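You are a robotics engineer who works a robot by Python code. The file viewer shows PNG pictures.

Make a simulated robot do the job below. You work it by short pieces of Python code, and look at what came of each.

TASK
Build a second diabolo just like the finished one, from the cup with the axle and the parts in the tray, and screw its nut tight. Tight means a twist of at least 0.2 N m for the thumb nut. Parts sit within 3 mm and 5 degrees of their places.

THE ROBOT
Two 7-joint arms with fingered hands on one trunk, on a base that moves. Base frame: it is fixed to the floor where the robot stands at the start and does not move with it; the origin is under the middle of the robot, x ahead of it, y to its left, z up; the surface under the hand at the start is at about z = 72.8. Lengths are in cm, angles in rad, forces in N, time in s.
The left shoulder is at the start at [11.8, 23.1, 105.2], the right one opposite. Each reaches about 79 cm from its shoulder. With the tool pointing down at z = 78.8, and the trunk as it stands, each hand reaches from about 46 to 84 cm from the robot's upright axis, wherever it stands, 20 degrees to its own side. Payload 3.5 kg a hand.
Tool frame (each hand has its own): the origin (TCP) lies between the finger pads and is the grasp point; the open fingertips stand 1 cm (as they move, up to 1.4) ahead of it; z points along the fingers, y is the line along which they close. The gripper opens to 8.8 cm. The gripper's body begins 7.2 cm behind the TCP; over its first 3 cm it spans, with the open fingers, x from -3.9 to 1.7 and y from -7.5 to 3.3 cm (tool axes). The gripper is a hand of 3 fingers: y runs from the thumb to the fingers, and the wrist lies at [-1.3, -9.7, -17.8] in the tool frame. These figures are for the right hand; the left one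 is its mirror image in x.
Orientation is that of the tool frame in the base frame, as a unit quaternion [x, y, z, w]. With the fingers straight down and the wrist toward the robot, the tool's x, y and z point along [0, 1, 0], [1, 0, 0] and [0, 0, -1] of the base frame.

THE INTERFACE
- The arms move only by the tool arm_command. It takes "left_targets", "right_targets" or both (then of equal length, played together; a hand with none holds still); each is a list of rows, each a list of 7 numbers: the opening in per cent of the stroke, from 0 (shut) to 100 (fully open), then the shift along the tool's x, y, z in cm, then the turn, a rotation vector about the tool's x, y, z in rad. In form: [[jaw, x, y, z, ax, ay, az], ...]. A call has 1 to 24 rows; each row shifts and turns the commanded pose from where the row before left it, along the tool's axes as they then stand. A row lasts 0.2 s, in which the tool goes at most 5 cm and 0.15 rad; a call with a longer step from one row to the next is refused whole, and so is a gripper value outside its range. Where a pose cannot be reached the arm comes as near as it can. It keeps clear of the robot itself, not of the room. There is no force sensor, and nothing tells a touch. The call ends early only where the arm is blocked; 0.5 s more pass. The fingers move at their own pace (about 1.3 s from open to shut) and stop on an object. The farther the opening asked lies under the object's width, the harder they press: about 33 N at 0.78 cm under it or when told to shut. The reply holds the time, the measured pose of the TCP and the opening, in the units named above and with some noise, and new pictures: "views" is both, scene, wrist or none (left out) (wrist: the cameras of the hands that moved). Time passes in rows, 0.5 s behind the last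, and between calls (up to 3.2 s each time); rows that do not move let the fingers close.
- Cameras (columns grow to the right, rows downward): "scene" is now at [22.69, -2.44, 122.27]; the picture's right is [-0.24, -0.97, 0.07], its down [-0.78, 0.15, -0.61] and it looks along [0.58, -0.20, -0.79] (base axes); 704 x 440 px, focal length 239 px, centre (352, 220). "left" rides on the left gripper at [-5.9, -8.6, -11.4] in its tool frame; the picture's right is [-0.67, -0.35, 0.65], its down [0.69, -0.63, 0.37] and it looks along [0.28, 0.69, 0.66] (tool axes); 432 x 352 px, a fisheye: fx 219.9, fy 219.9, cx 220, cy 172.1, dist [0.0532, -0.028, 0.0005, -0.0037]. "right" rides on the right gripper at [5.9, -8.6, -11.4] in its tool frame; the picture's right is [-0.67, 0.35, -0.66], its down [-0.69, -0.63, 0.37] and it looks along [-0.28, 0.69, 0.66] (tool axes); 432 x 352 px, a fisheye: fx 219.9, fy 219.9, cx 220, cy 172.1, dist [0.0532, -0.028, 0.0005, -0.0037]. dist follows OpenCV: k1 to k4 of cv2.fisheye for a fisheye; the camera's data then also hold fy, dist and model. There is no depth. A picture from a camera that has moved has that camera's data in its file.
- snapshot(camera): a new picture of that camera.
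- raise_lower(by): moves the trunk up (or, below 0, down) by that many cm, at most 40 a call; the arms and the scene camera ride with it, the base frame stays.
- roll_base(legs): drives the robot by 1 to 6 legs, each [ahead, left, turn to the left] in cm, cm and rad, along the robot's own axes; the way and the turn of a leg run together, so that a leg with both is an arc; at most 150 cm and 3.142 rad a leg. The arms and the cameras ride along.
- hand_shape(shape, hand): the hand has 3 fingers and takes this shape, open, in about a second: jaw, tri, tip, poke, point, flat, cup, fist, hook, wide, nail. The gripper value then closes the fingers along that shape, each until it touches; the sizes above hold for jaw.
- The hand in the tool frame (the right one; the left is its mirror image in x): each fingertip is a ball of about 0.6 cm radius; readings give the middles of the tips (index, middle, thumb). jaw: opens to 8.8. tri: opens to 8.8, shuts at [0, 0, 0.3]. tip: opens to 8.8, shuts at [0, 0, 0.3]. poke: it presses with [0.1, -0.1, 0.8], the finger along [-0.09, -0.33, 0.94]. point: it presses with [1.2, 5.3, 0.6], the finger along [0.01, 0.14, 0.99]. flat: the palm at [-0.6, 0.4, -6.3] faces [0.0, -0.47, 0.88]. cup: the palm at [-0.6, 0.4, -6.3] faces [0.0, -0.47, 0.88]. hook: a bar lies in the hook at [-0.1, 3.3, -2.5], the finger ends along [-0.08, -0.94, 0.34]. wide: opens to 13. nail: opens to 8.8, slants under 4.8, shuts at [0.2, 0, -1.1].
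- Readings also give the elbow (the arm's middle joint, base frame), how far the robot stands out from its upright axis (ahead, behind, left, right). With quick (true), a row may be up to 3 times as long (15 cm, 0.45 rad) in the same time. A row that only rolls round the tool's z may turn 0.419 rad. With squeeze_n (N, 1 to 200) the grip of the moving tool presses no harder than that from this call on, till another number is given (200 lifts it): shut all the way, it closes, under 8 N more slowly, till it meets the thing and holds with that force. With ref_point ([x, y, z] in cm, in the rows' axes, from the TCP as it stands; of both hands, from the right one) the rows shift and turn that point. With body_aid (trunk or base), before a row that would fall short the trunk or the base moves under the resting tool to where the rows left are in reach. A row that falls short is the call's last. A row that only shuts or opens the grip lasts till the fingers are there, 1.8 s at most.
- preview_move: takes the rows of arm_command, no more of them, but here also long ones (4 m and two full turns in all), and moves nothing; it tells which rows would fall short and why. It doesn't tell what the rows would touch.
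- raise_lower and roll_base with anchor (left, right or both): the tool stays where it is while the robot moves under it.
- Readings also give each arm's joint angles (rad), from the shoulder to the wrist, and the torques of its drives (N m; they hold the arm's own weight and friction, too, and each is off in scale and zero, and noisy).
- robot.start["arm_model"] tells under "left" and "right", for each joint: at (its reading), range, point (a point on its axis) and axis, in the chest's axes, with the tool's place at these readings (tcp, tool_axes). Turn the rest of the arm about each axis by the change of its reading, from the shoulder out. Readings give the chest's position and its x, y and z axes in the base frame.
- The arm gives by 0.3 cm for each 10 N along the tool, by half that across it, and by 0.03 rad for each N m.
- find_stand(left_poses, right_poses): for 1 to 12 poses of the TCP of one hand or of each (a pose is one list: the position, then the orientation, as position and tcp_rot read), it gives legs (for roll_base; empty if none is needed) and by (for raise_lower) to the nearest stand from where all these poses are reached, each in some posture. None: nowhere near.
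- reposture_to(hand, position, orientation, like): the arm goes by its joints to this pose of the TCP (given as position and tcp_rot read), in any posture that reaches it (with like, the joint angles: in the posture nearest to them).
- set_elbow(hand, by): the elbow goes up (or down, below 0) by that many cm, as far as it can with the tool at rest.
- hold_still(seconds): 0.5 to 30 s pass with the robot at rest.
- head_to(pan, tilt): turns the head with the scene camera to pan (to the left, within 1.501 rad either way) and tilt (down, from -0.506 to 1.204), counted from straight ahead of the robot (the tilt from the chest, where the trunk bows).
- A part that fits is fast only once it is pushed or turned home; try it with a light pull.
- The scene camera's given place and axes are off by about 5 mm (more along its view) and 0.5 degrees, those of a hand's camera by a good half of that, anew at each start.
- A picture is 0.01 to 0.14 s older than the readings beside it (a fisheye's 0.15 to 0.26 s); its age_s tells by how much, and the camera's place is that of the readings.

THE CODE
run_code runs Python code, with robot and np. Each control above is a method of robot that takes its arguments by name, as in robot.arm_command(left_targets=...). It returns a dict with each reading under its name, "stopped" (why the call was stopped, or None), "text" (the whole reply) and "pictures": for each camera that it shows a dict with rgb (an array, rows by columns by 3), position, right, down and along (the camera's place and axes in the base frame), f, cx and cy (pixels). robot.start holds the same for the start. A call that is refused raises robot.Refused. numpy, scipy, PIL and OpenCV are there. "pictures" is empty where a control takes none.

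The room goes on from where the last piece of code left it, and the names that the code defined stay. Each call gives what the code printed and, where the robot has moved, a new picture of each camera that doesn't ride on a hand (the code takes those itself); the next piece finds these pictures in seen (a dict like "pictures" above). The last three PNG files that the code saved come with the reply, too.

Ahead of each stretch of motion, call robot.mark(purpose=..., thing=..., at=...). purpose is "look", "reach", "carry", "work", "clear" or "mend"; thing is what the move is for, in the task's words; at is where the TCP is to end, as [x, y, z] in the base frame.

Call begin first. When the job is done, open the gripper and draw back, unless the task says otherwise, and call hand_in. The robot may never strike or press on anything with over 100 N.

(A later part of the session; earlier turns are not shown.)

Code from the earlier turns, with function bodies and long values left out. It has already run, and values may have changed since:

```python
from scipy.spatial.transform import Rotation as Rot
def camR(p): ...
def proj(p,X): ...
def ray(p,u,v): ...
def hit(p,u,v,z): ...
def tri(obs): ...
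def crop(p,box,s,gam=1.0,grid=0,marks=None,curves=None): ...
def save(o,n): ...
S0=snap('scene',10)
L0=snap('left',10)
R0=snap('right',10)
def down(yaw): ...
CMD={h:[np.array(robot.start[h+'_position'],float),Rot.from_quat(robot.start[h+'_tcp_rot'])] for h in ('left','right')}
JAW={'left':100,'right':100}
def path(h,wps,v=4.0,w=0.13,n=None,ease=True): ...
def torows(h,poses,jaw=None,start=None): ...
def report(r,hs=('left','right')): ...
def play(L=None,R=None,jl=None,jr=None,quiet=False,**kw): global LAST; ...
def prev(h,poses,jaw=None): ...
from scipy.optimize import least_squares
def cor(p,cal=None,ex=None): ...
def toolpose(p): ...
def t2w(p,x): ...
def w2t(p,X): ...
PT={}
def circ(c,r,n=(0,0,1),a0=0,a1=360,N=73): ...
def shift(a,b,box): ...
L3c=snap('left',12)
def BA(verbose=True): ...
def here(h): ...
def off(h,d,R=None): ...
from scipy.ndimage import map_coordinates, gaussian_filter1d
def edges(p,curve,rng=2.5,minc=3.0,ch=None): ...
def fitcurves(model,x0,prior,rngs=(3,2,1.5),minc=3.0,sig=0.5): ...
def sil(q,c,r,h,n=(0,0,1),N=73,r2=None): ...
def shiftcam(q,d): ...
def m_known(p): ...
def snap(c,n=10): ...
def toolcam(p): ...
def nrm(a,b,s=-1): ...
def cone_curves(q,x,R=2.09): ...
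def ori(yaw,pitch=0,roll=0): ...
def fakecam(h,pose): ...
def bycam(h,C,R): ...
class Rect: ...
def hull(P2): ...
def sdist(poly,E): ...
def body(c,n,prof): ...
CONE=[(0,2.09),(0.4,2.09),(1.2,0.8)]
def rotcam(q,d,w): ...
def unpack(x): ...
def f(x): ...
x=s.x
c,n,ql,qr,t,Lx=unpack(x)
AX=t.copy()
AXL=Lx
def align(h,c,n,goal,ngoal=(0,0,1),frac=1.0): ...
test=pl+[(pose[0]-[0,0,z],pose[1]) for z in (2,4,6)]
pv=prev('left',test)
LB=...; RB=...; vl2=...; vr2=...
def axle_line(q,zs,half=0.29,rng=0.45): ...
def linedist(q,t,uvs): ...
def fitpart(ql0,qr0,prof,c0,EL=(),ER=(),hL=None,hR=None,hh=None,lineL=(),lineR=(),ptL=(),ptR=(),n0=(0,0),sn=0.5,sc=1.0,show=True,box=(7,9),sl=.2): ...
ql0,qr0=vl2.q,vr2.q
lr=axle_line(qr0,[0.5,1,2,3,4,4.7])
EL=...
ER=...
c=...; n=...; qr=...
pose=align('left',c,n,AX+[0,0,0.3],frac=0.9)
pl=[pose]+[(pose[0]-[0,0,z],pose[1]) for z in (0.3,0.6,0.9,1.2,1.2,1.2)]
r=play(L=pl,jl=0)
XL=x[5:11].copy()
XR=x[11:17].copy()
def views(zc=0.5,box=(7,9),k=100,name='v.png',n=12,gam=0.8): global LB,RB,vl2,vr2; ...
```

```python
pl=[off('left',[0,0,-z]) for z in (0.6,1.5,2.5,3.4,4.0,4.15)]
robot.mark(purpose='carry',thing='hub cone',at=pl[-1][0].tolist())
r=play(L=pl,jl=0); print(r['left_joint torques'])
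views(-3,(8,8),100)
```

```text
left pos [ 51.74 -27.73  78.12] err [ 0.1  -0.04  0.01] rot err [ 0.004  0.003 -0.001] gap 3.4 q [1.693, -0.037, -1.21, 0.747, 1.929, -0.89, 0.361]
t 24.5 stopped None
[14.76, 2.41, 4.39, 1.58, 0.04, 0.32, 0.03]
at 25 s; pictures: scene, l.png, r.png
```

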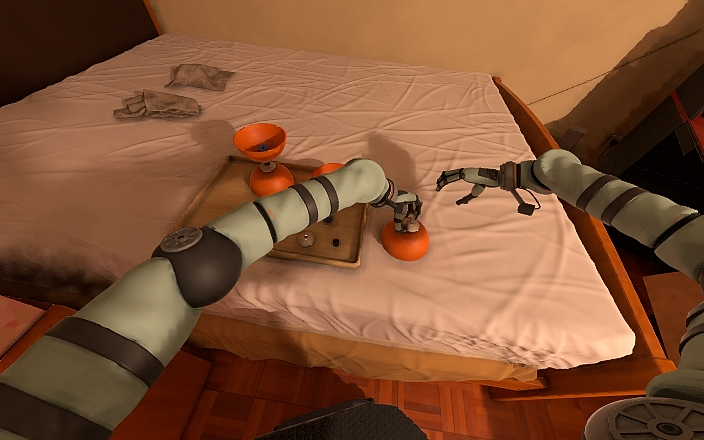

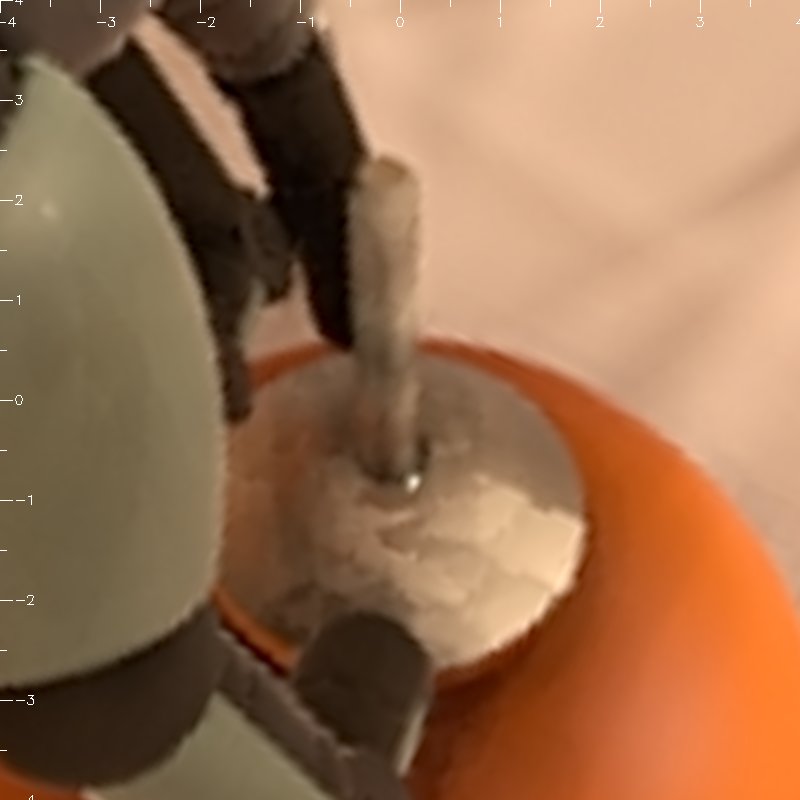

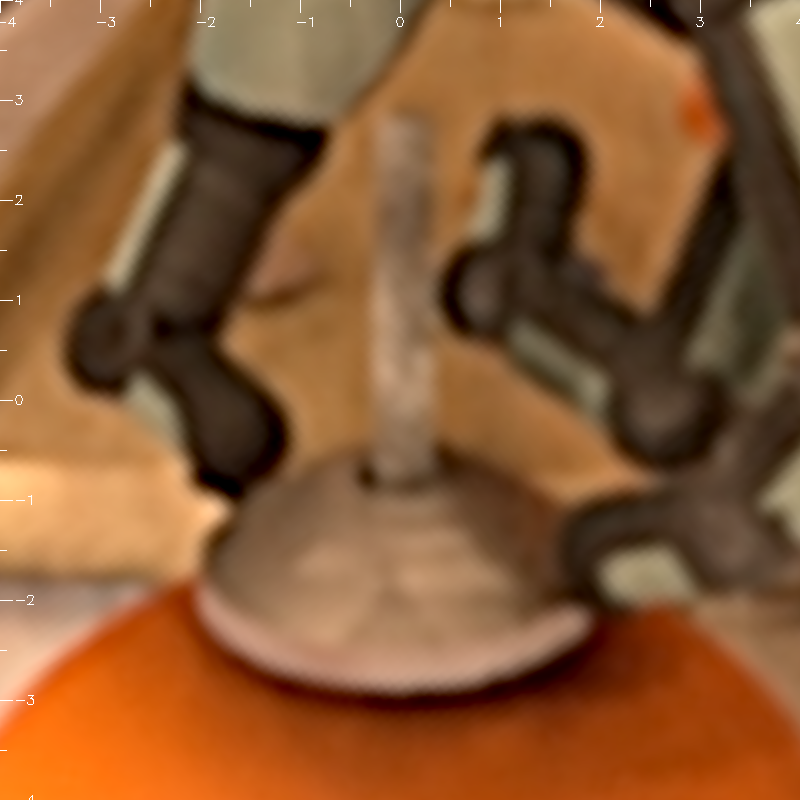

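```python
robot.mark(purpose='clear',thing='hub cone',at=(CMD['left'][0]+[0,0,8]).tolist())
p0,Rt=here('left')
sp=PT['spacer']
hov=np.array([sp[0],sp[1],78.5])
pl=[(p0,Rt)]+path('left',[(p0+[0,0,4],Rt),(p0+[0.3,1.5,8.5],Rt),((53,-16,85.5),down(-50)),(hov,down(-50))],v=3.0)
print(prev('left',pl)['text'][:100])
r=play(L=pl[:4],jl=62,squeeze_n=10,quiet=True) if False else None
r=play(L=pl,jl=62,squeeze_n=10)
robot.mark(purpose='reach',thing='spacer',at=[sp[0],sp[1],73.7])
r=robot.hand_shape(shape='jaw',hand='left'); LAST=r; JAW['left']=100; print(r['left_fingertips'])
LB=snap('left',12); RB=snap('right',12)
save(crop(LB,(0,0,432,352),3,0.7,20),'l.png')
vr2=Rect(rotcam(cor(RB),XR[:3],XR[3:]),AX+[0,0,-3],8,8,100); save(vr2.img(sharp=1.5),'r.png')
```

```text
every row is in reach
left fingertips at the last pose, as now bent (base frame): [[54.8, -11.4, 79.
left pos [53.37 -9.46 78.56] err [-0.13  0.24  0.06] rot err [ 0.004  0.001 -0.002] gap 5.48 q [1.84, 0.559, -1.59, 1.644, 1.33, -0.897, 1.101]
t 28.3 stopped None
[[-0.55, 4.93, 0.21], [1.04, 4.32, 0.28], [-0.17, -4.91, 0.15]]
at 29 s; pictures: scene, l.png, r.png
```

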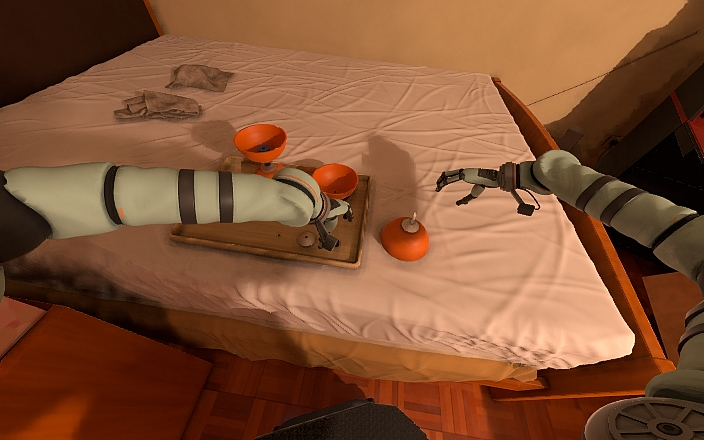

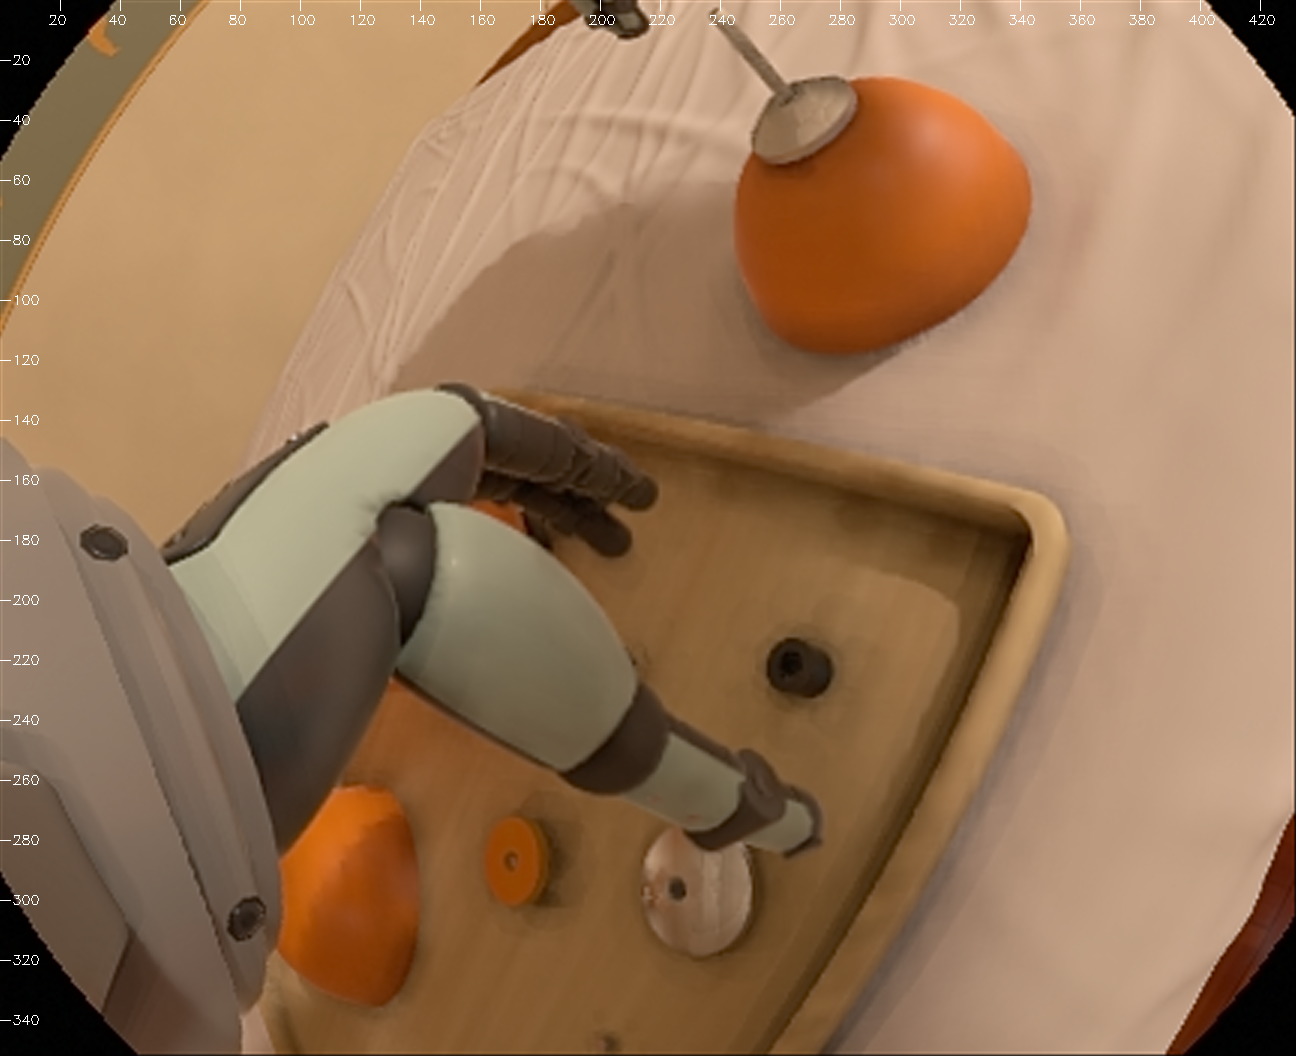

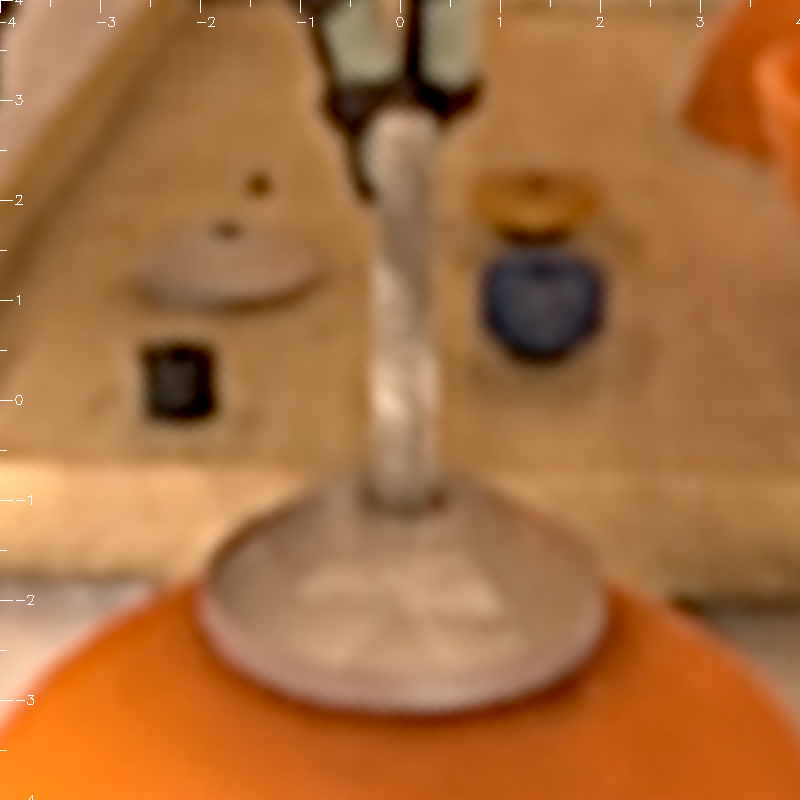

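```python
q0=cor(LB); p=LB
def m(x):
    q=shiftcam(q0,x[:3]); c=np.r_[x[3:5],72.77+x[5]]
    cb=sil(q,PT['coneB']-[0,0,.8],2.09,0.4)
    return [(p,sil(q,PT['washer'],1.7,0.48),None),(p,cb,cb[:,1]>287),(p,sil(q,c,x[6],x[5]),None)]
x,e,n=fitcurves(m,[0,0,0,sp[0],sp[1],1.05,0.8],[.15]*3+[.3,.3,.2,.1],rngs=(4,3,2,1.5)); print(x.round(3),e,n)
print('tool',(toolpose(LB)[0]+x[:3]).round(2),LAST['left_position'],CMD['left'][0])
save(crop(LB,(150,195,290,330),8,0.8,10,curves=[c for _,c,_ in m(x)]),'l.png')
SPC=np.r_[x[3:5],72.77]; SPH,SPR=x[5],x[6]; toff=toolpose(LB)[0]+x[:3]-CMD['left'][0]
```

```text
[-0.389  0.082  0.251 53.3   -9.754  1.222  0.798] 0.3782136728671422 182
tool [53.11 -9.56 78.83] [53.37, -9.48, 78.59] [53.49971083 -9.70348003 78.5       ]
at 29 s; pictures: l.png
```

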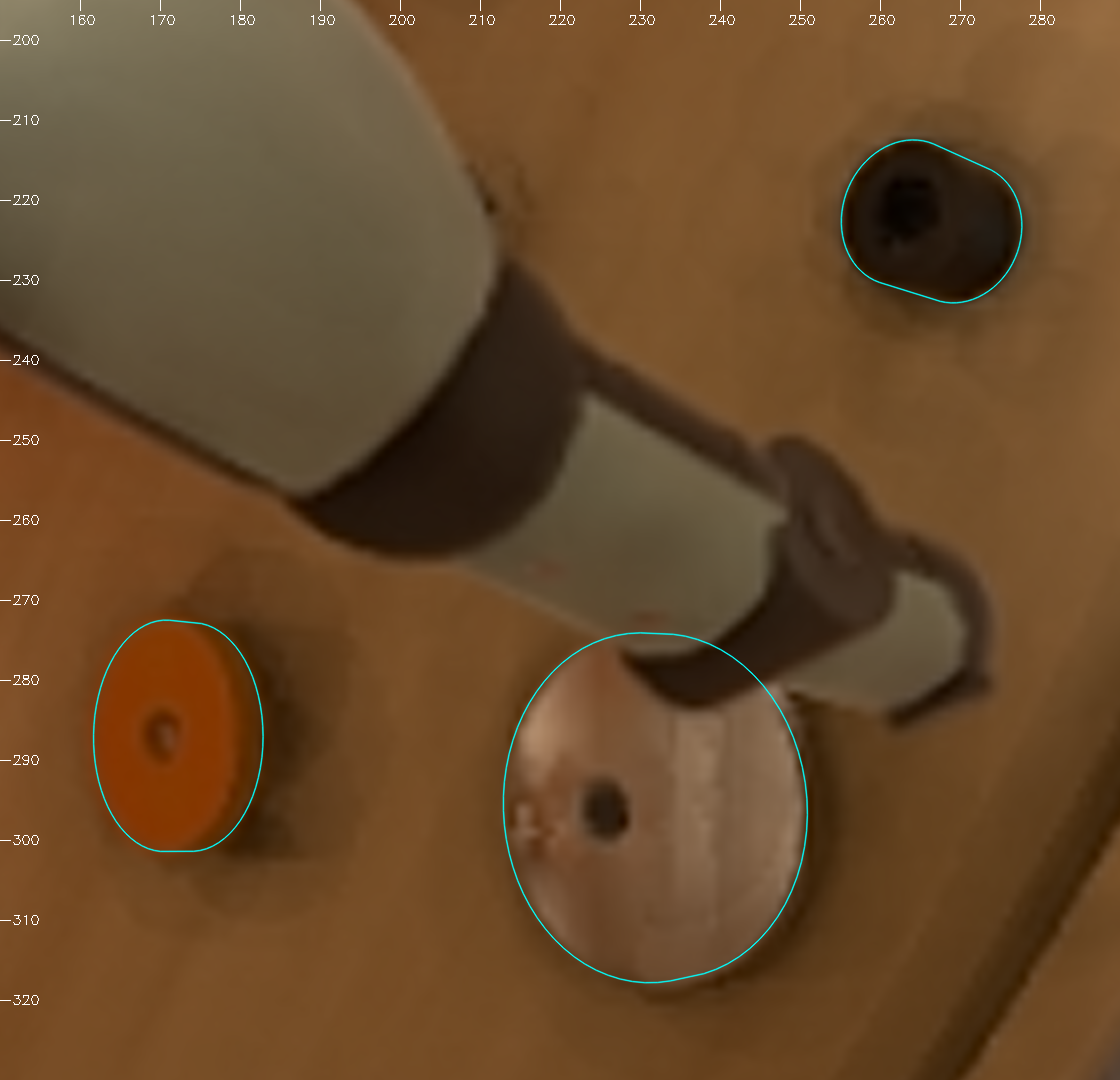

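```python
R_=down(-50); tgt=np.array([53.52,-9.85,73.7])-R_.apply([0.15,-0.05,0])
pl=path('left',[((tgt[0],tgt[1],76.3),R_),(tgt,R_)],v=1.3); pl+=[pl[-1]]*2
r=play(L=pl,jl=[75,55,42,36,36]); print(r['left_fingertips'],r['left_joint torques'])
LB=snap('left',12); qt=toolcam(LB); p=LB
def m(x): return [(p,sil(qt,x[:3],0.8,1.2,n=(0,0,-1)),None)]
cv=[c for _,c,_ in m([0.15,0,0])]
save(crop(LB,(185,160,275,265),9,0.6,10,curves=cv,marks=proj(qt,r['left_fingertips'])),'l.png')
```

```text
left pos [53.43 -9.88 73.86] err [-0.01  0.1   0.16] rot err [ 0.004  0.001 -0.004] gap 3.11 q [1.745, 0.499, -1.609, 1.576, 1.211, -0.859, 1.11]
t 31.4 stopped None
[[-0.49, 2.1, 0.31], [0.92, 2.14, 0.29], [0.0, -2.07, 0.28]] [14.01, 3.74, 6.07, 0.38, -0.24, 0.14, 0.02]
at 31 s; pictures: scene, l.png
```

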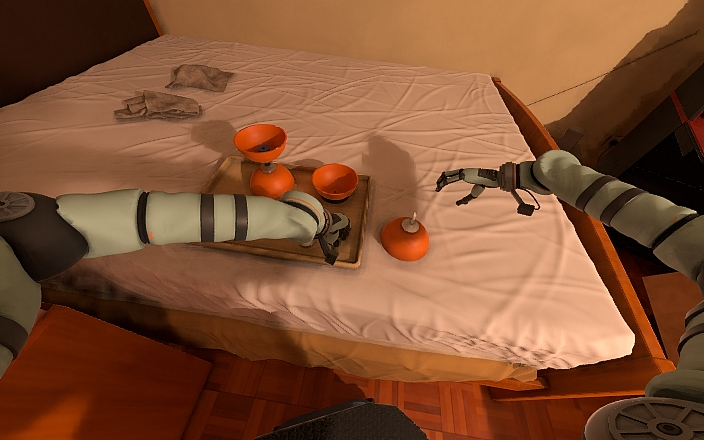

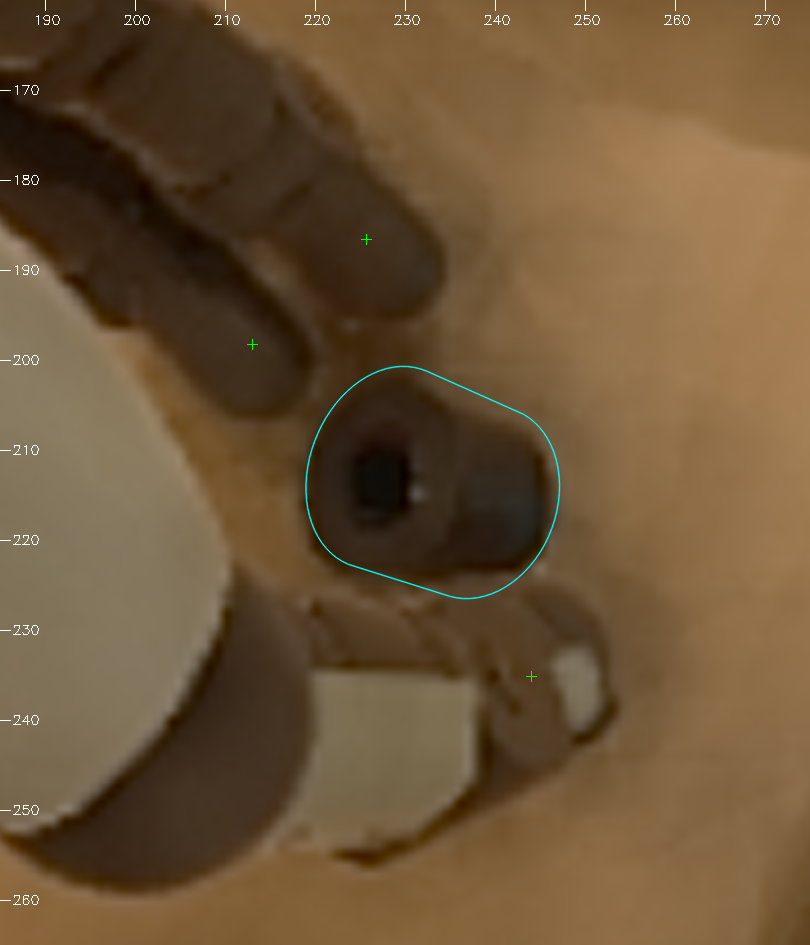

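```python
r=play(L=[here('left')],jl=0,squeeze_n=10); print(r['left_fingertips'])
robot.mark(purpose='carry',thing='spacer',at=(AX+[0,0,2.2]).tolist())
p0,R_=here('left')
if r['left_finger_gap']>0.8:
    tL=AX+[0,0,2.1]-down(-55).apply([0.15,0,0])
    pl=[(p0+[0,0,z],R_) for z in (0.5,1.4)]
    sv=CMD['left']; CMD['left']=list(pl[-1])
    pl+=path('left',[(p0+[0,-0.5,5],R_),((52.7,-18,85.5),down(-53)),(tL+[0,1.5,0.6],down(-55)),(tL,down(-55))],v=3.2); CMD['left']=sv
    r=play(L=pl+[pl[-1]]*2,jl=0); print(r['left_fingertips'])
    views(0,(6,8),120)
```

```text
left pos [53.4  -9.89 73.84] err [-0.04  0.09  0.14] rot err [ 0.006  0.002 -0.004] gap 0.98 q [1.745, 0.497, -1.609, 1.574, 1.213, -0.857, 1.107]
t 33.4 stopped None
[[-0.53, 0.91, 0.28], [0.85, 0.9, 0.24], [0.04, -1.16, 0.17]]
left pos [ 51.64 -27.53  85.3 ] err [-0.06  0.19  0.08] rot err [0.001 0.003 0.005] gap 0.74 q [2.032, 0.01, -1.438, 0.979, 1.679, -1.023, 0.829]
t 36.6 stopped None
[[-0.57, 0.93, 0.34], [0.96, 0.84, 0.29], [0.02, -1.09, 0.24]]
at 37 s; pictures: scene, l.png, r.png
```

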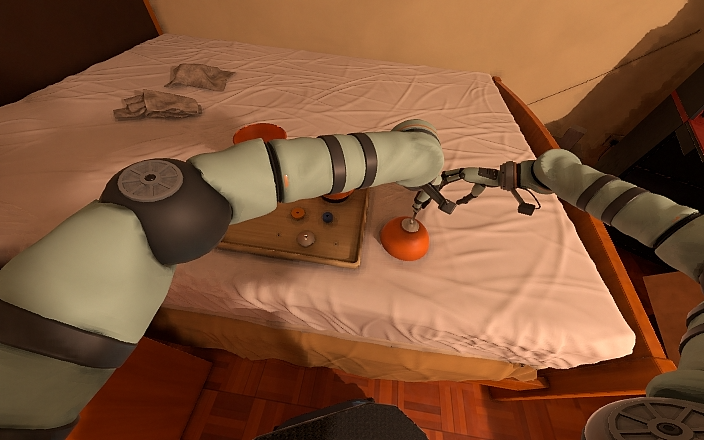

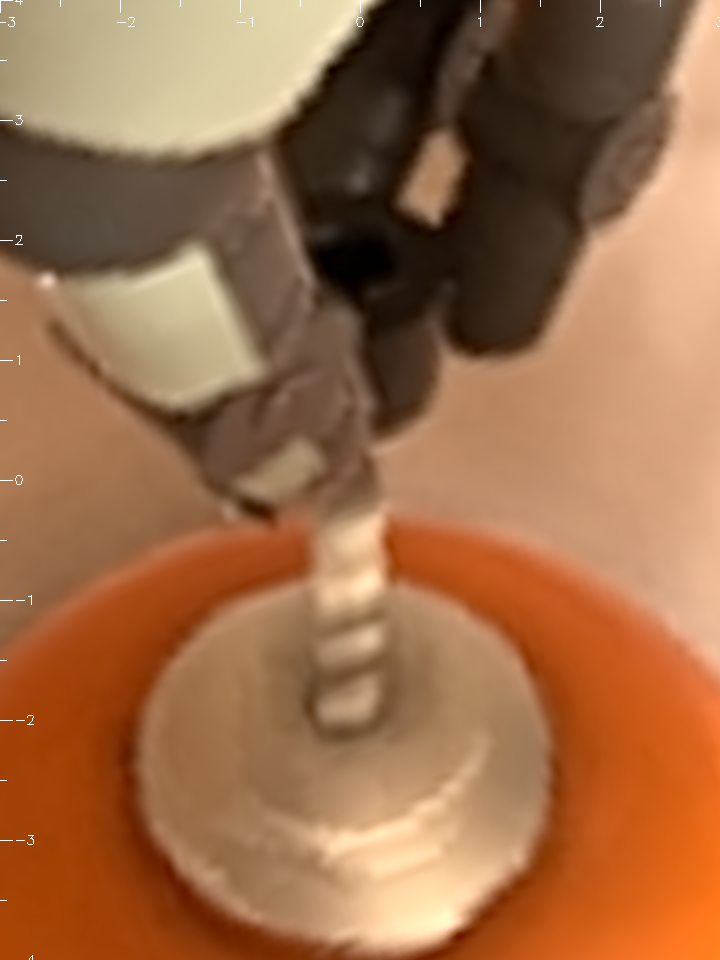

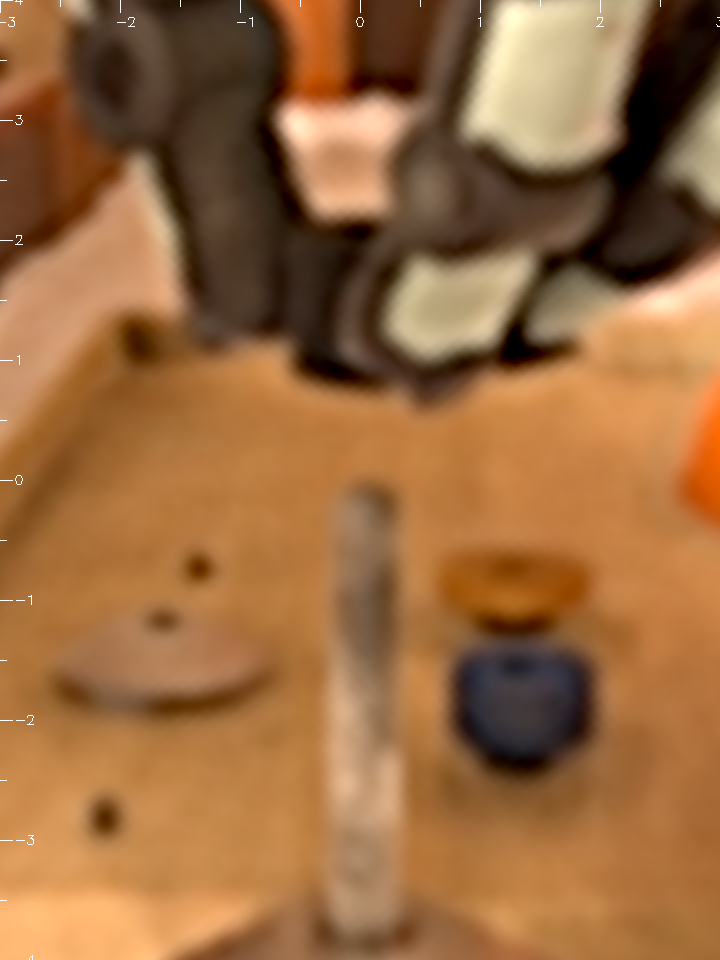

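```python
vl2=Rect(vl2.q,AX+[0,0,1.2],4,5,200); vr2=Rect(vr2.q,AX+[0,0,1.0],4,4.5,200)
save(vl2.img(gam=0.45),'l.png'); save(vr2.img(sharp=2,gam=0.5),'r.png')
print([round(a,2) for _,a in axle_line(vr2.q,[0.5,1,1.5,2,2.5,3.3])],[round(a,2) for _,a in axle_line(vl2.q,[0.8,1.2,1.6,2,2.5,3])])
```

```text
[np.float64(0.04), np.float64(0.05), np.float64(0.01), np.float64(0.41), np.float64(0.04), np.float64(0.06)] [np.float64(-0.1), np.float64(-0.1), np.float64(-0.1), np.float64(-0.13), np.float64(-0.11), np.float64(-0.11)]
at 37 s; pictures: l.png, r.png
```

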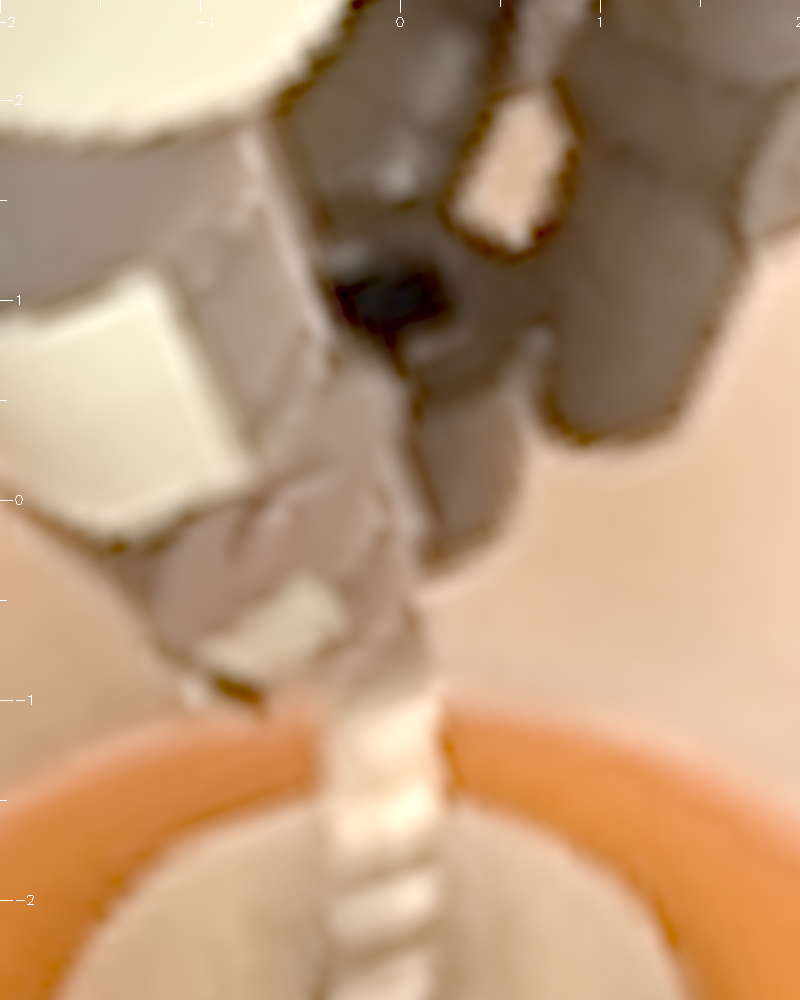

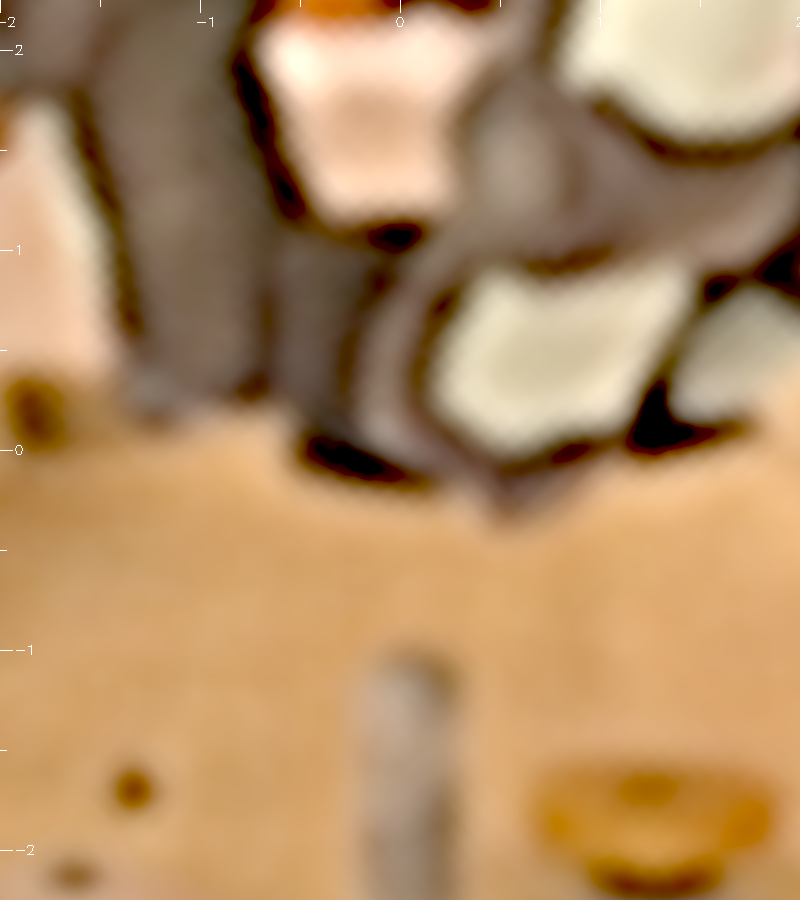

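```python
SPACER=[(0,0.75),(1.15,0.75)]
lr=[u for u,a in axle_line(vr2.q,[0.5,1,1.5,2.5,3.3])]; ll=[u for u,a in axle_line(vl2.q,[0.8,1.2,1.6,2,2.5,3])]
vw=Rect(vl2.q,AX,6,8,120)
c,n,ql,qr=fitpart(vl2.q,vr2.q,SPACER,AX+[0,0,1.0],[vl2.px(*a) for a in [(525,440),(510,510),(470,555),(425,580)]],[vr2.px(*a) for a in [(292,445),(330,475),(400,490),(350,228),(285,390)]],vl2.px(385,297),None,lineL=ll,lineR=lr,ptL=[(AX-[0,0,AXL-1.2],vw.px(346,703))],ptR=[(AX,vr2.px(408,665))],sn=0.05,box=(5,7))
print(toolpose(LB)[1].inv().apply(c-toolpose(LB)[0]-(ql['position']-cor(LB)['position'])))
```

```text
c-AX [ 0.139 -0.061  1.044] +- [0.042 0.043 0.067] n [ 0.011 -0.019  1.   ] +- [0.045 0.039] tilt 1.2 cams [-0.17 -0.05 -0.13 -0.04  0.01  0.1 ] rms 0.55
[0.35343806 0.17836759 1.13089481]
at 37 s; pictures: fit.png
```

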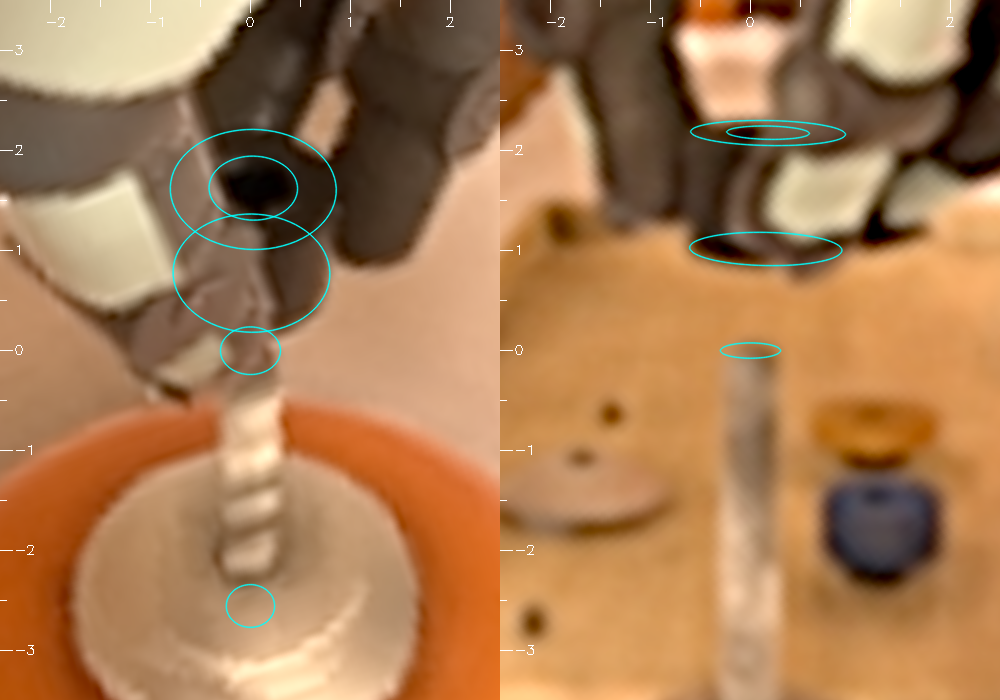

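```python
d=np.array([-0.12,0.055,0])
pl=[off('left',d+[0,0,-z]) for z in (0.5,0.85,1.15,1.45,1.8,1.8,1.8)]
r=play(L=pl,jl=0); print(r['left_fingertips'],r['left_joint torques'])
views(-0.5,(5,6),150,gam=0.55)
```

```text
left pos [ 51.6  -27.56  83.5 ] err [0.02 0.11 0.08] rot err [0.001 0.003 0.005] gap 0.74 q [2.012, 0.0, -1.478, 0.981, 1.656, -0.979, 0.836]
t 38.1 stopped None
[[-0.57, 0.93, 0.34], [0.96, 0.84, 0.29], [0.02, -1.09, 0.24]] [13.79, 4.95, 5.05, -0.63, -0.23, 0.21, 0.03]
at 38 s; pictures: scene, l.png, r.png
```

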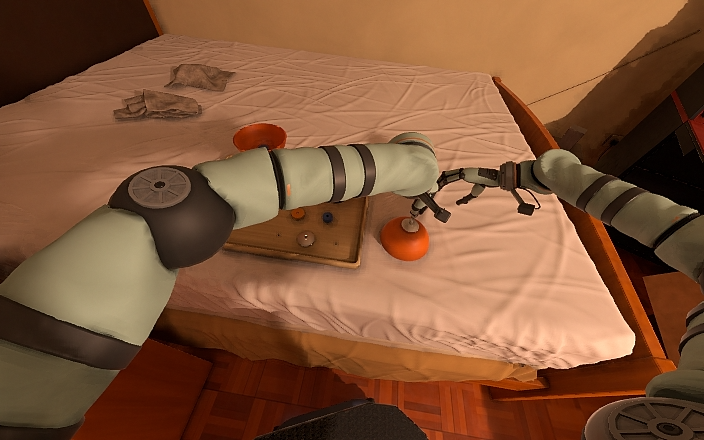

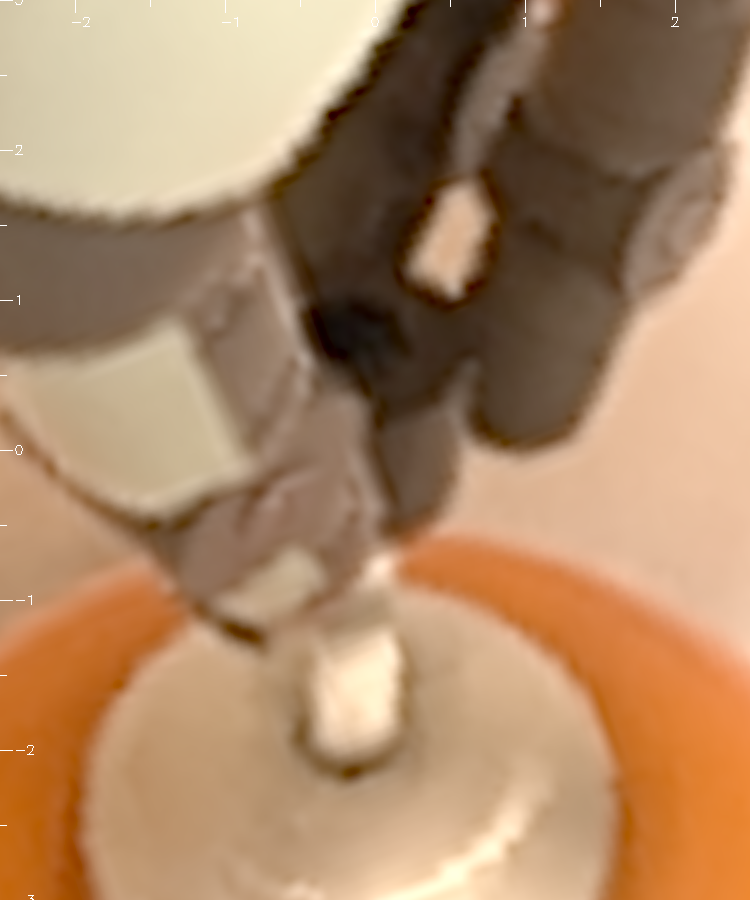

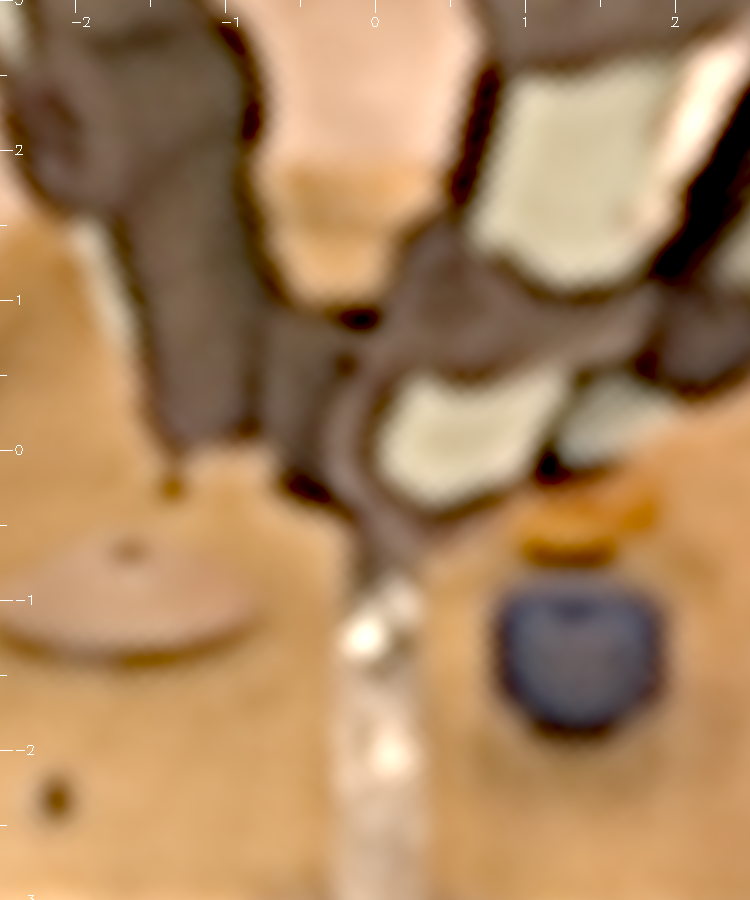

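```python
pl=[off('left',[0,0,-z]) for z in (0.7,1.6,2.4,2.9,3.05)]
robot.mark(purpose='carry',thing='spacer',at=pl[-1][0].tolist())
r=play(L=pl,jl=0); print(r['left_fingertips'],r['left_joint torques'])
views(-2.5,(6,7),120,gam=0.55)
def frame(y,z):
    y=np.array(y,float);z=np.array(z,float);z/=np.linalg.norm(z);y-=z*(y@z);y/=np.linalg.norm(y); return Rot.from_matrix(np.array([np.cross(y,z),y,z]).T)
def q4(R): return [float(a) for a in R.as_quat()]
for H,az,el in (((54,-4,92),-80,0),((54,-4,92),-70,-20),((56,-3,92),-90,-20),((56,-3,92),-90,-35)):
    z=np.array([np.cos(np.radians(az))*np.cos(np.radians(el)),np.sin(np.radians(az))*np.cos(np.radians(el)),np.sin(np.radians(el))])
    RL=frame([0,0,1],z); RR=frame(RL.apply([1,0,0]),-z); H=np.array(H,float)
    s_=robot.find_stand(left_poses=[list(H)+q4(RL)],right_poses=[list(H+0.1*z)+q4(RR)])
    print(H,az,el,'wrists',(H+RL.apply([1.3,-9.7,-17.8])).round(1),(H+RR.apply([-1.3,-9.7,-17.8])).round(1),s_['text'][:200])
```

```text
left pos [ 51.57 -27.61  80.38] err [-0.01  0.06  0.01] rot err [0.001 0.003 0.005] gap 0.75 q [1.958, -0.028, -1.504, 0.953, 1.599, -0.932, 0.829]
t 39.3 stopped None
[[-0.57, 0.93, 0.34], [0.96, 0.84, 0.29], [0.02, -1.09, 0.24]] [13.59, 4.78, 4.76, -0.33, -0.27, 0.18, 0.04]
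[54. -4. 92.] -80 0 wrists [52.2 13.8 82.3] [ 47.5 -23.2  90.7] legs: []
by: -10.0
[54. -4. 92.] -70 -20 wrists [48.4 15.3 89. ] [ 50.5 -22.6  84.7] legs: [[0.0, -7.5, 0.0]]
by: 0.0
[56. -3. 92.] -90 -20 wrists [57.3 17.  89. ] [ 46.3 -19.3  84.7] legs: [[0.0, 0.0, -0.262]]
by: 0.0
[56. -3. 92.] -90 -35 wrists [57.3 17.1 94.3] [ 46.3 -16.8  80.7] legs: []
by: 0.0
at 39 s; pictures: scene, l.png, r.png
```

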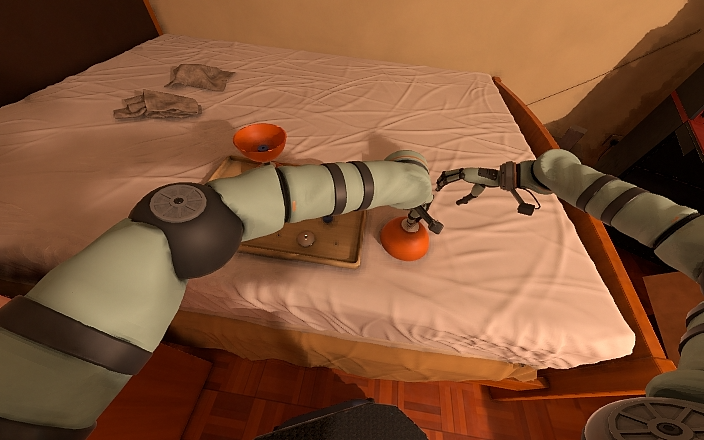

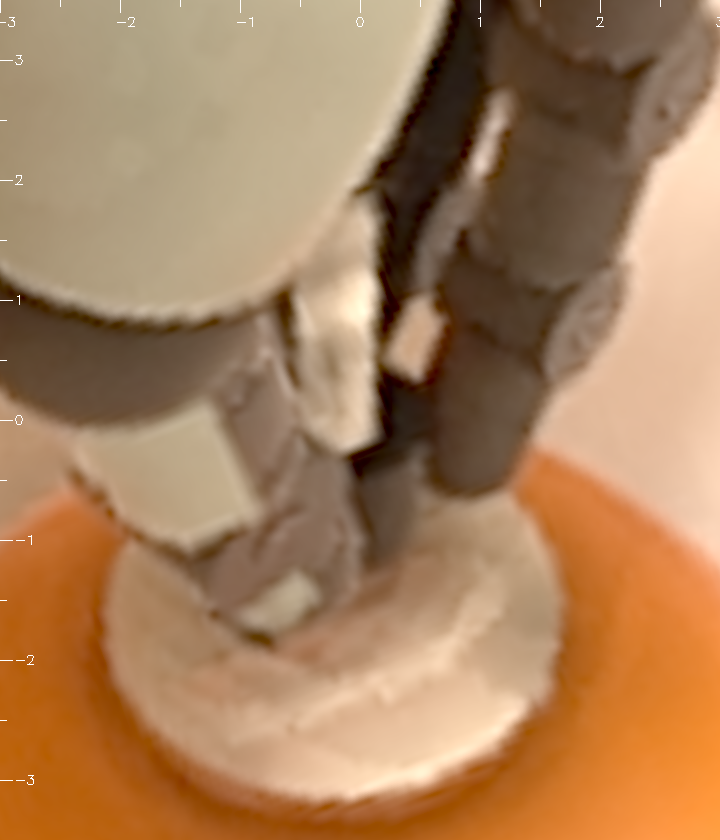

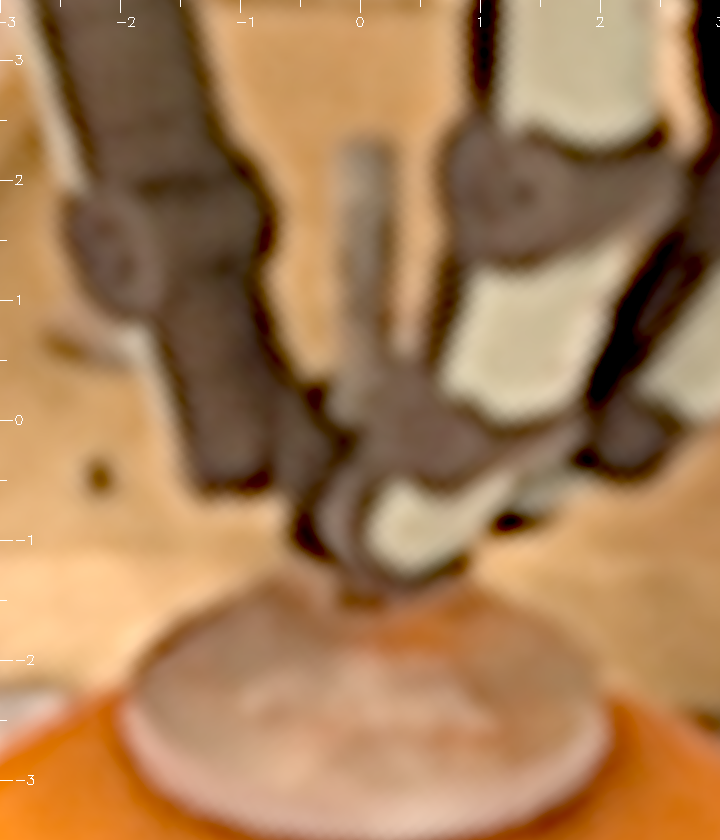

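```python
def hoposes(H,az,el,rho,sg=1):
    z=np.array([np.cos(np.radians(az))*np.cos(np.radians(el)),np.sin(np.radians(az))*np.cos(np.radians(el)),np.sin(np.radians(el))])
    R0_=frame([0,0,1],z); y=R0_.apply([np.sin(np.radians(rho)),np.cos(np.radians(rho)),0])
    RL=frame(y,z); RR=frame(sg*RL.apply([1,0,0]),-z); H=np.array(H,float)
    return (H,RL),(H+0.2*z,RR),z
cb=PT['coneB']
def test(H,az,el,rho,sg=1,yl=-50):
    a,b,z=hoposes(H,az,el,rho,sg)
    Lp=[off('left',[0,0,6]),(np.array([cb[0],cb[1],80]),down(yl)),(np.array([cb[0],cb[1],72.3]),down(yl)),(np.array([cb[0],cb[1],82]),down(yl)),a,a,a,a]
    Rp=[here('right')]*3+[off('right',[0,0,12]),(b[0]+12*z,b[1]),(b[0]+5*z,b[1]),(b[0]+2*z,b[1]),b]
    try: t=robot.preview_move(left_targets=torows('left',Lp,40),right_targets=torows('right',Rp,60))['text']
    except robot.Refused as e: t=str(e)
    print(H,az,el,rho,sg,'W',(a[0]+a[1].apply([1.3,-9.7,-17.8])).round(0),(b[0]+b[1].apply([-1.3,-9.7,-17.8])).round(0),[s_[:170] for s_ in t.split('\n') if 'fingertips' not in s_])
for H,az,el,rho,sg in [((56,-2,94),-90,0,0,1),((56,-2,94),-90,0,30,1),((56,-2,92),-90,0,45,1),((56,-2,92),-90,-15,45,1),((56,-2,94),-90,0,90,-1),((56,-2,96),-90,0,120,-1),((60,0,95),-90,0,0,1),((60,0,92),-90,-10,30,1),((60,0,92),-90,-20,60,1),((52,0,94),-90,0,20,1)]:
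    test(H,az,el,rho,sg)
```

```text
(56, -2, 94) -90 0 0 1 W [57. 16. 84.] [ 46. -20.  93.] ['every row is in reach']
(56, -2, 94) -90 0 30 1 W [52. 16. 85.] [ 47. -20.  98.] ['every row is in reach']
(56, -2, 92) -90 0 45 1 W [50. 16. 84.] [ 48. -20.  98.] ['every row is in reach']
(56, -2, 92) -90 -15 45 1 W [50. 17. 89.] [ 48. -21.  93.] ['every row is in reach']
(56, -2, 94) -90 0 90 -1 W [46. 16. 93.] [ 57. -20.  84.] ['every row is in reach']
(56, -2, 96) -90 0 120 -1 W [ 47.  16. 100.] [ 52. -20.  87.] ['every row is in reach']
(60, 0, 95) -90 0 0 1 W [61. 18. 85.] [ 50. -18.  94.] ['every row is in reach']
(60, 0, 92) -90 -10 30 1 W [56. 19. 86.] [ 51. -18.  93.] ['every row is in reach']
(60, 0, 92) -90 -20 60 1 W [52. 19. 92.] [ 54. -20.  93.] ['every row is in reach']
(52, 0, 94) -90 0 20 1 W [50. 18. 84.] [ 42. -18.  96.] ['every row is in reach']
at 39 s; pictures: scene
```

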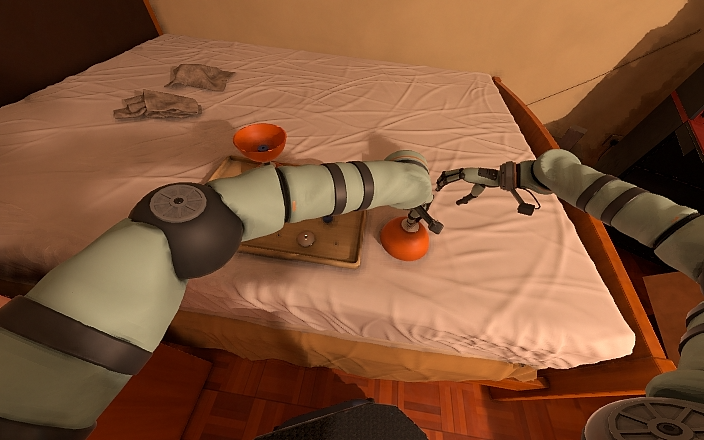

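```python
for nm,o in {'corner NR inner':[(L0,401,178.5),(R0,31.5,168),(S0,357,262)],'corner FR':[(L0,335.5,70),(R0,149,130.5),(S0,368,176.5)]}.items():
    print(nm,tri([(cor(p),u,v) for p,u,v in o]))
for uv in ((130,291),(200,292),(300,283),(380,250),(425,225)):
    print(uv,hit(cor(L3c),*uv,74.5).round(1))
q=cor(L3c)
print([hit(q,*uv,74.6).round(1) for uv in ((200,294),(260,291),(330,274),(400,244))])
save(crop(L3c,(90,190,432,330),4,0.7,20),'l.png')
```

```text
corner NR inner (array([ 46.93455769, -13.03090091,  73.76081891]), [array([ 0.25, -1.18]), array([-0.37,  0.73]), array([-0.91,  0.01])])
corner FR (array([ 74.35578716, -23.95119245,  74.15647753]), [array([ 0.02, -0.19]), array([ 0.22, -0.34]), array([-0.  ,  0.42])])
(130, 291) [59.  16.9 74.5]
(200, 292) [55.1  8.  74.5]
(300, 283) [52.3  1.8 74.5]
(380, 250) [51.2 -2.1 74.5]
(425, 225) [50.6 -4.3 74.5]
[array([54.9,  7.9, 74.6]), array([53.1,  3.9, 74.6]), array([51.8,  0.3, 74.6]), array([50.8, -2.9, 74.6])]
at 39 s; pictures: l.png
```

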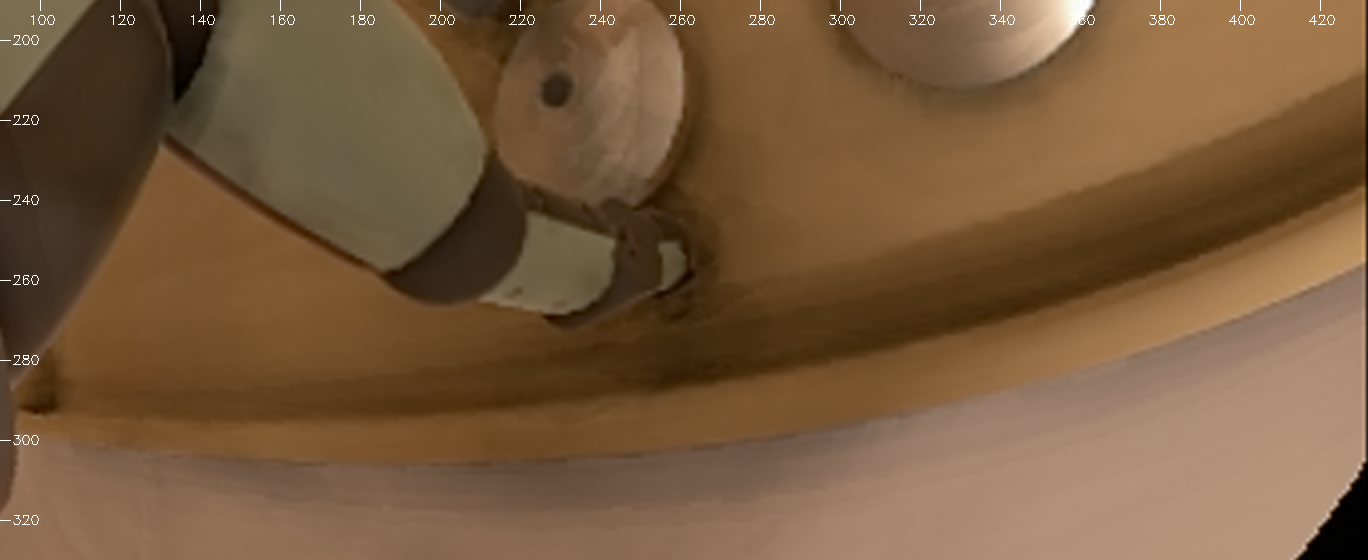

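```python
p0,Rt=here('left'); YB=-75
robot.mark(purpose='clear',thing='spacer',at=(p0+[0,0,6]).tolist())
r=play(L=[(p0,Rt)],jl=32,quiet=True)
hov=np.array([cb[0],cb[1],77.0])
pl=path('left',[(p0+[0,0,3],Rt),(p0+[0.2,1.2,6.3],Rt),((54.3,-13,85),down(-66)),(hov,down(YB))],v=3.3)
print(prev('left',pl)['text'][:60])
robot.mark(purpose='reach',thing='second hub cone',at=hov.tolist())
r=play(L=pl,jl=np.linspace(34,70,len(pl)))
r=robot.hand_shape(shape='nail',hand='left'); LAST=r; JAW['left']=100; print(r['left_fingertips'])
LB=snap('left',12); RB=snap('right',12)
q0=cor(LB); p=LB
def m(x):
    q=shiftcam(q0,x[:3]); cb_=sil(q,PT['coneB']-[0,0,.8],2.09,0.4)
    return [(p,cb_,None)]
save(crop(LB,(100,100,432,352),4,0.7,20,curves=[c for _,c,_ in m(np.zeros(3))]),'l.png')
vr2=Rect(rotcam(cor(RB),XR[:3],XR[3:]),AX+[0,0,-3],8,8,100); save(vr2.img(sharp=1.5),'r.png')
```

```text
every row is in reach
left fingertips at the last pose, as n
left pos [56.28 -2.69 76.95] err [-0.01 -0.02 -0.05] rot err [ 0.002 -0.002 -0.001] gap 6.29 q [1.6, 0.705, -1.354, 1.52, 1.817, -0.901, 0.024]
t 43.7 stopped None
[[0.02, 4.88, 0.23], [0.72, -0.38, -3.64], [0.03, -5.0, 0.15]]
at 46 s; pictures: scene, l.png, r.png
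```

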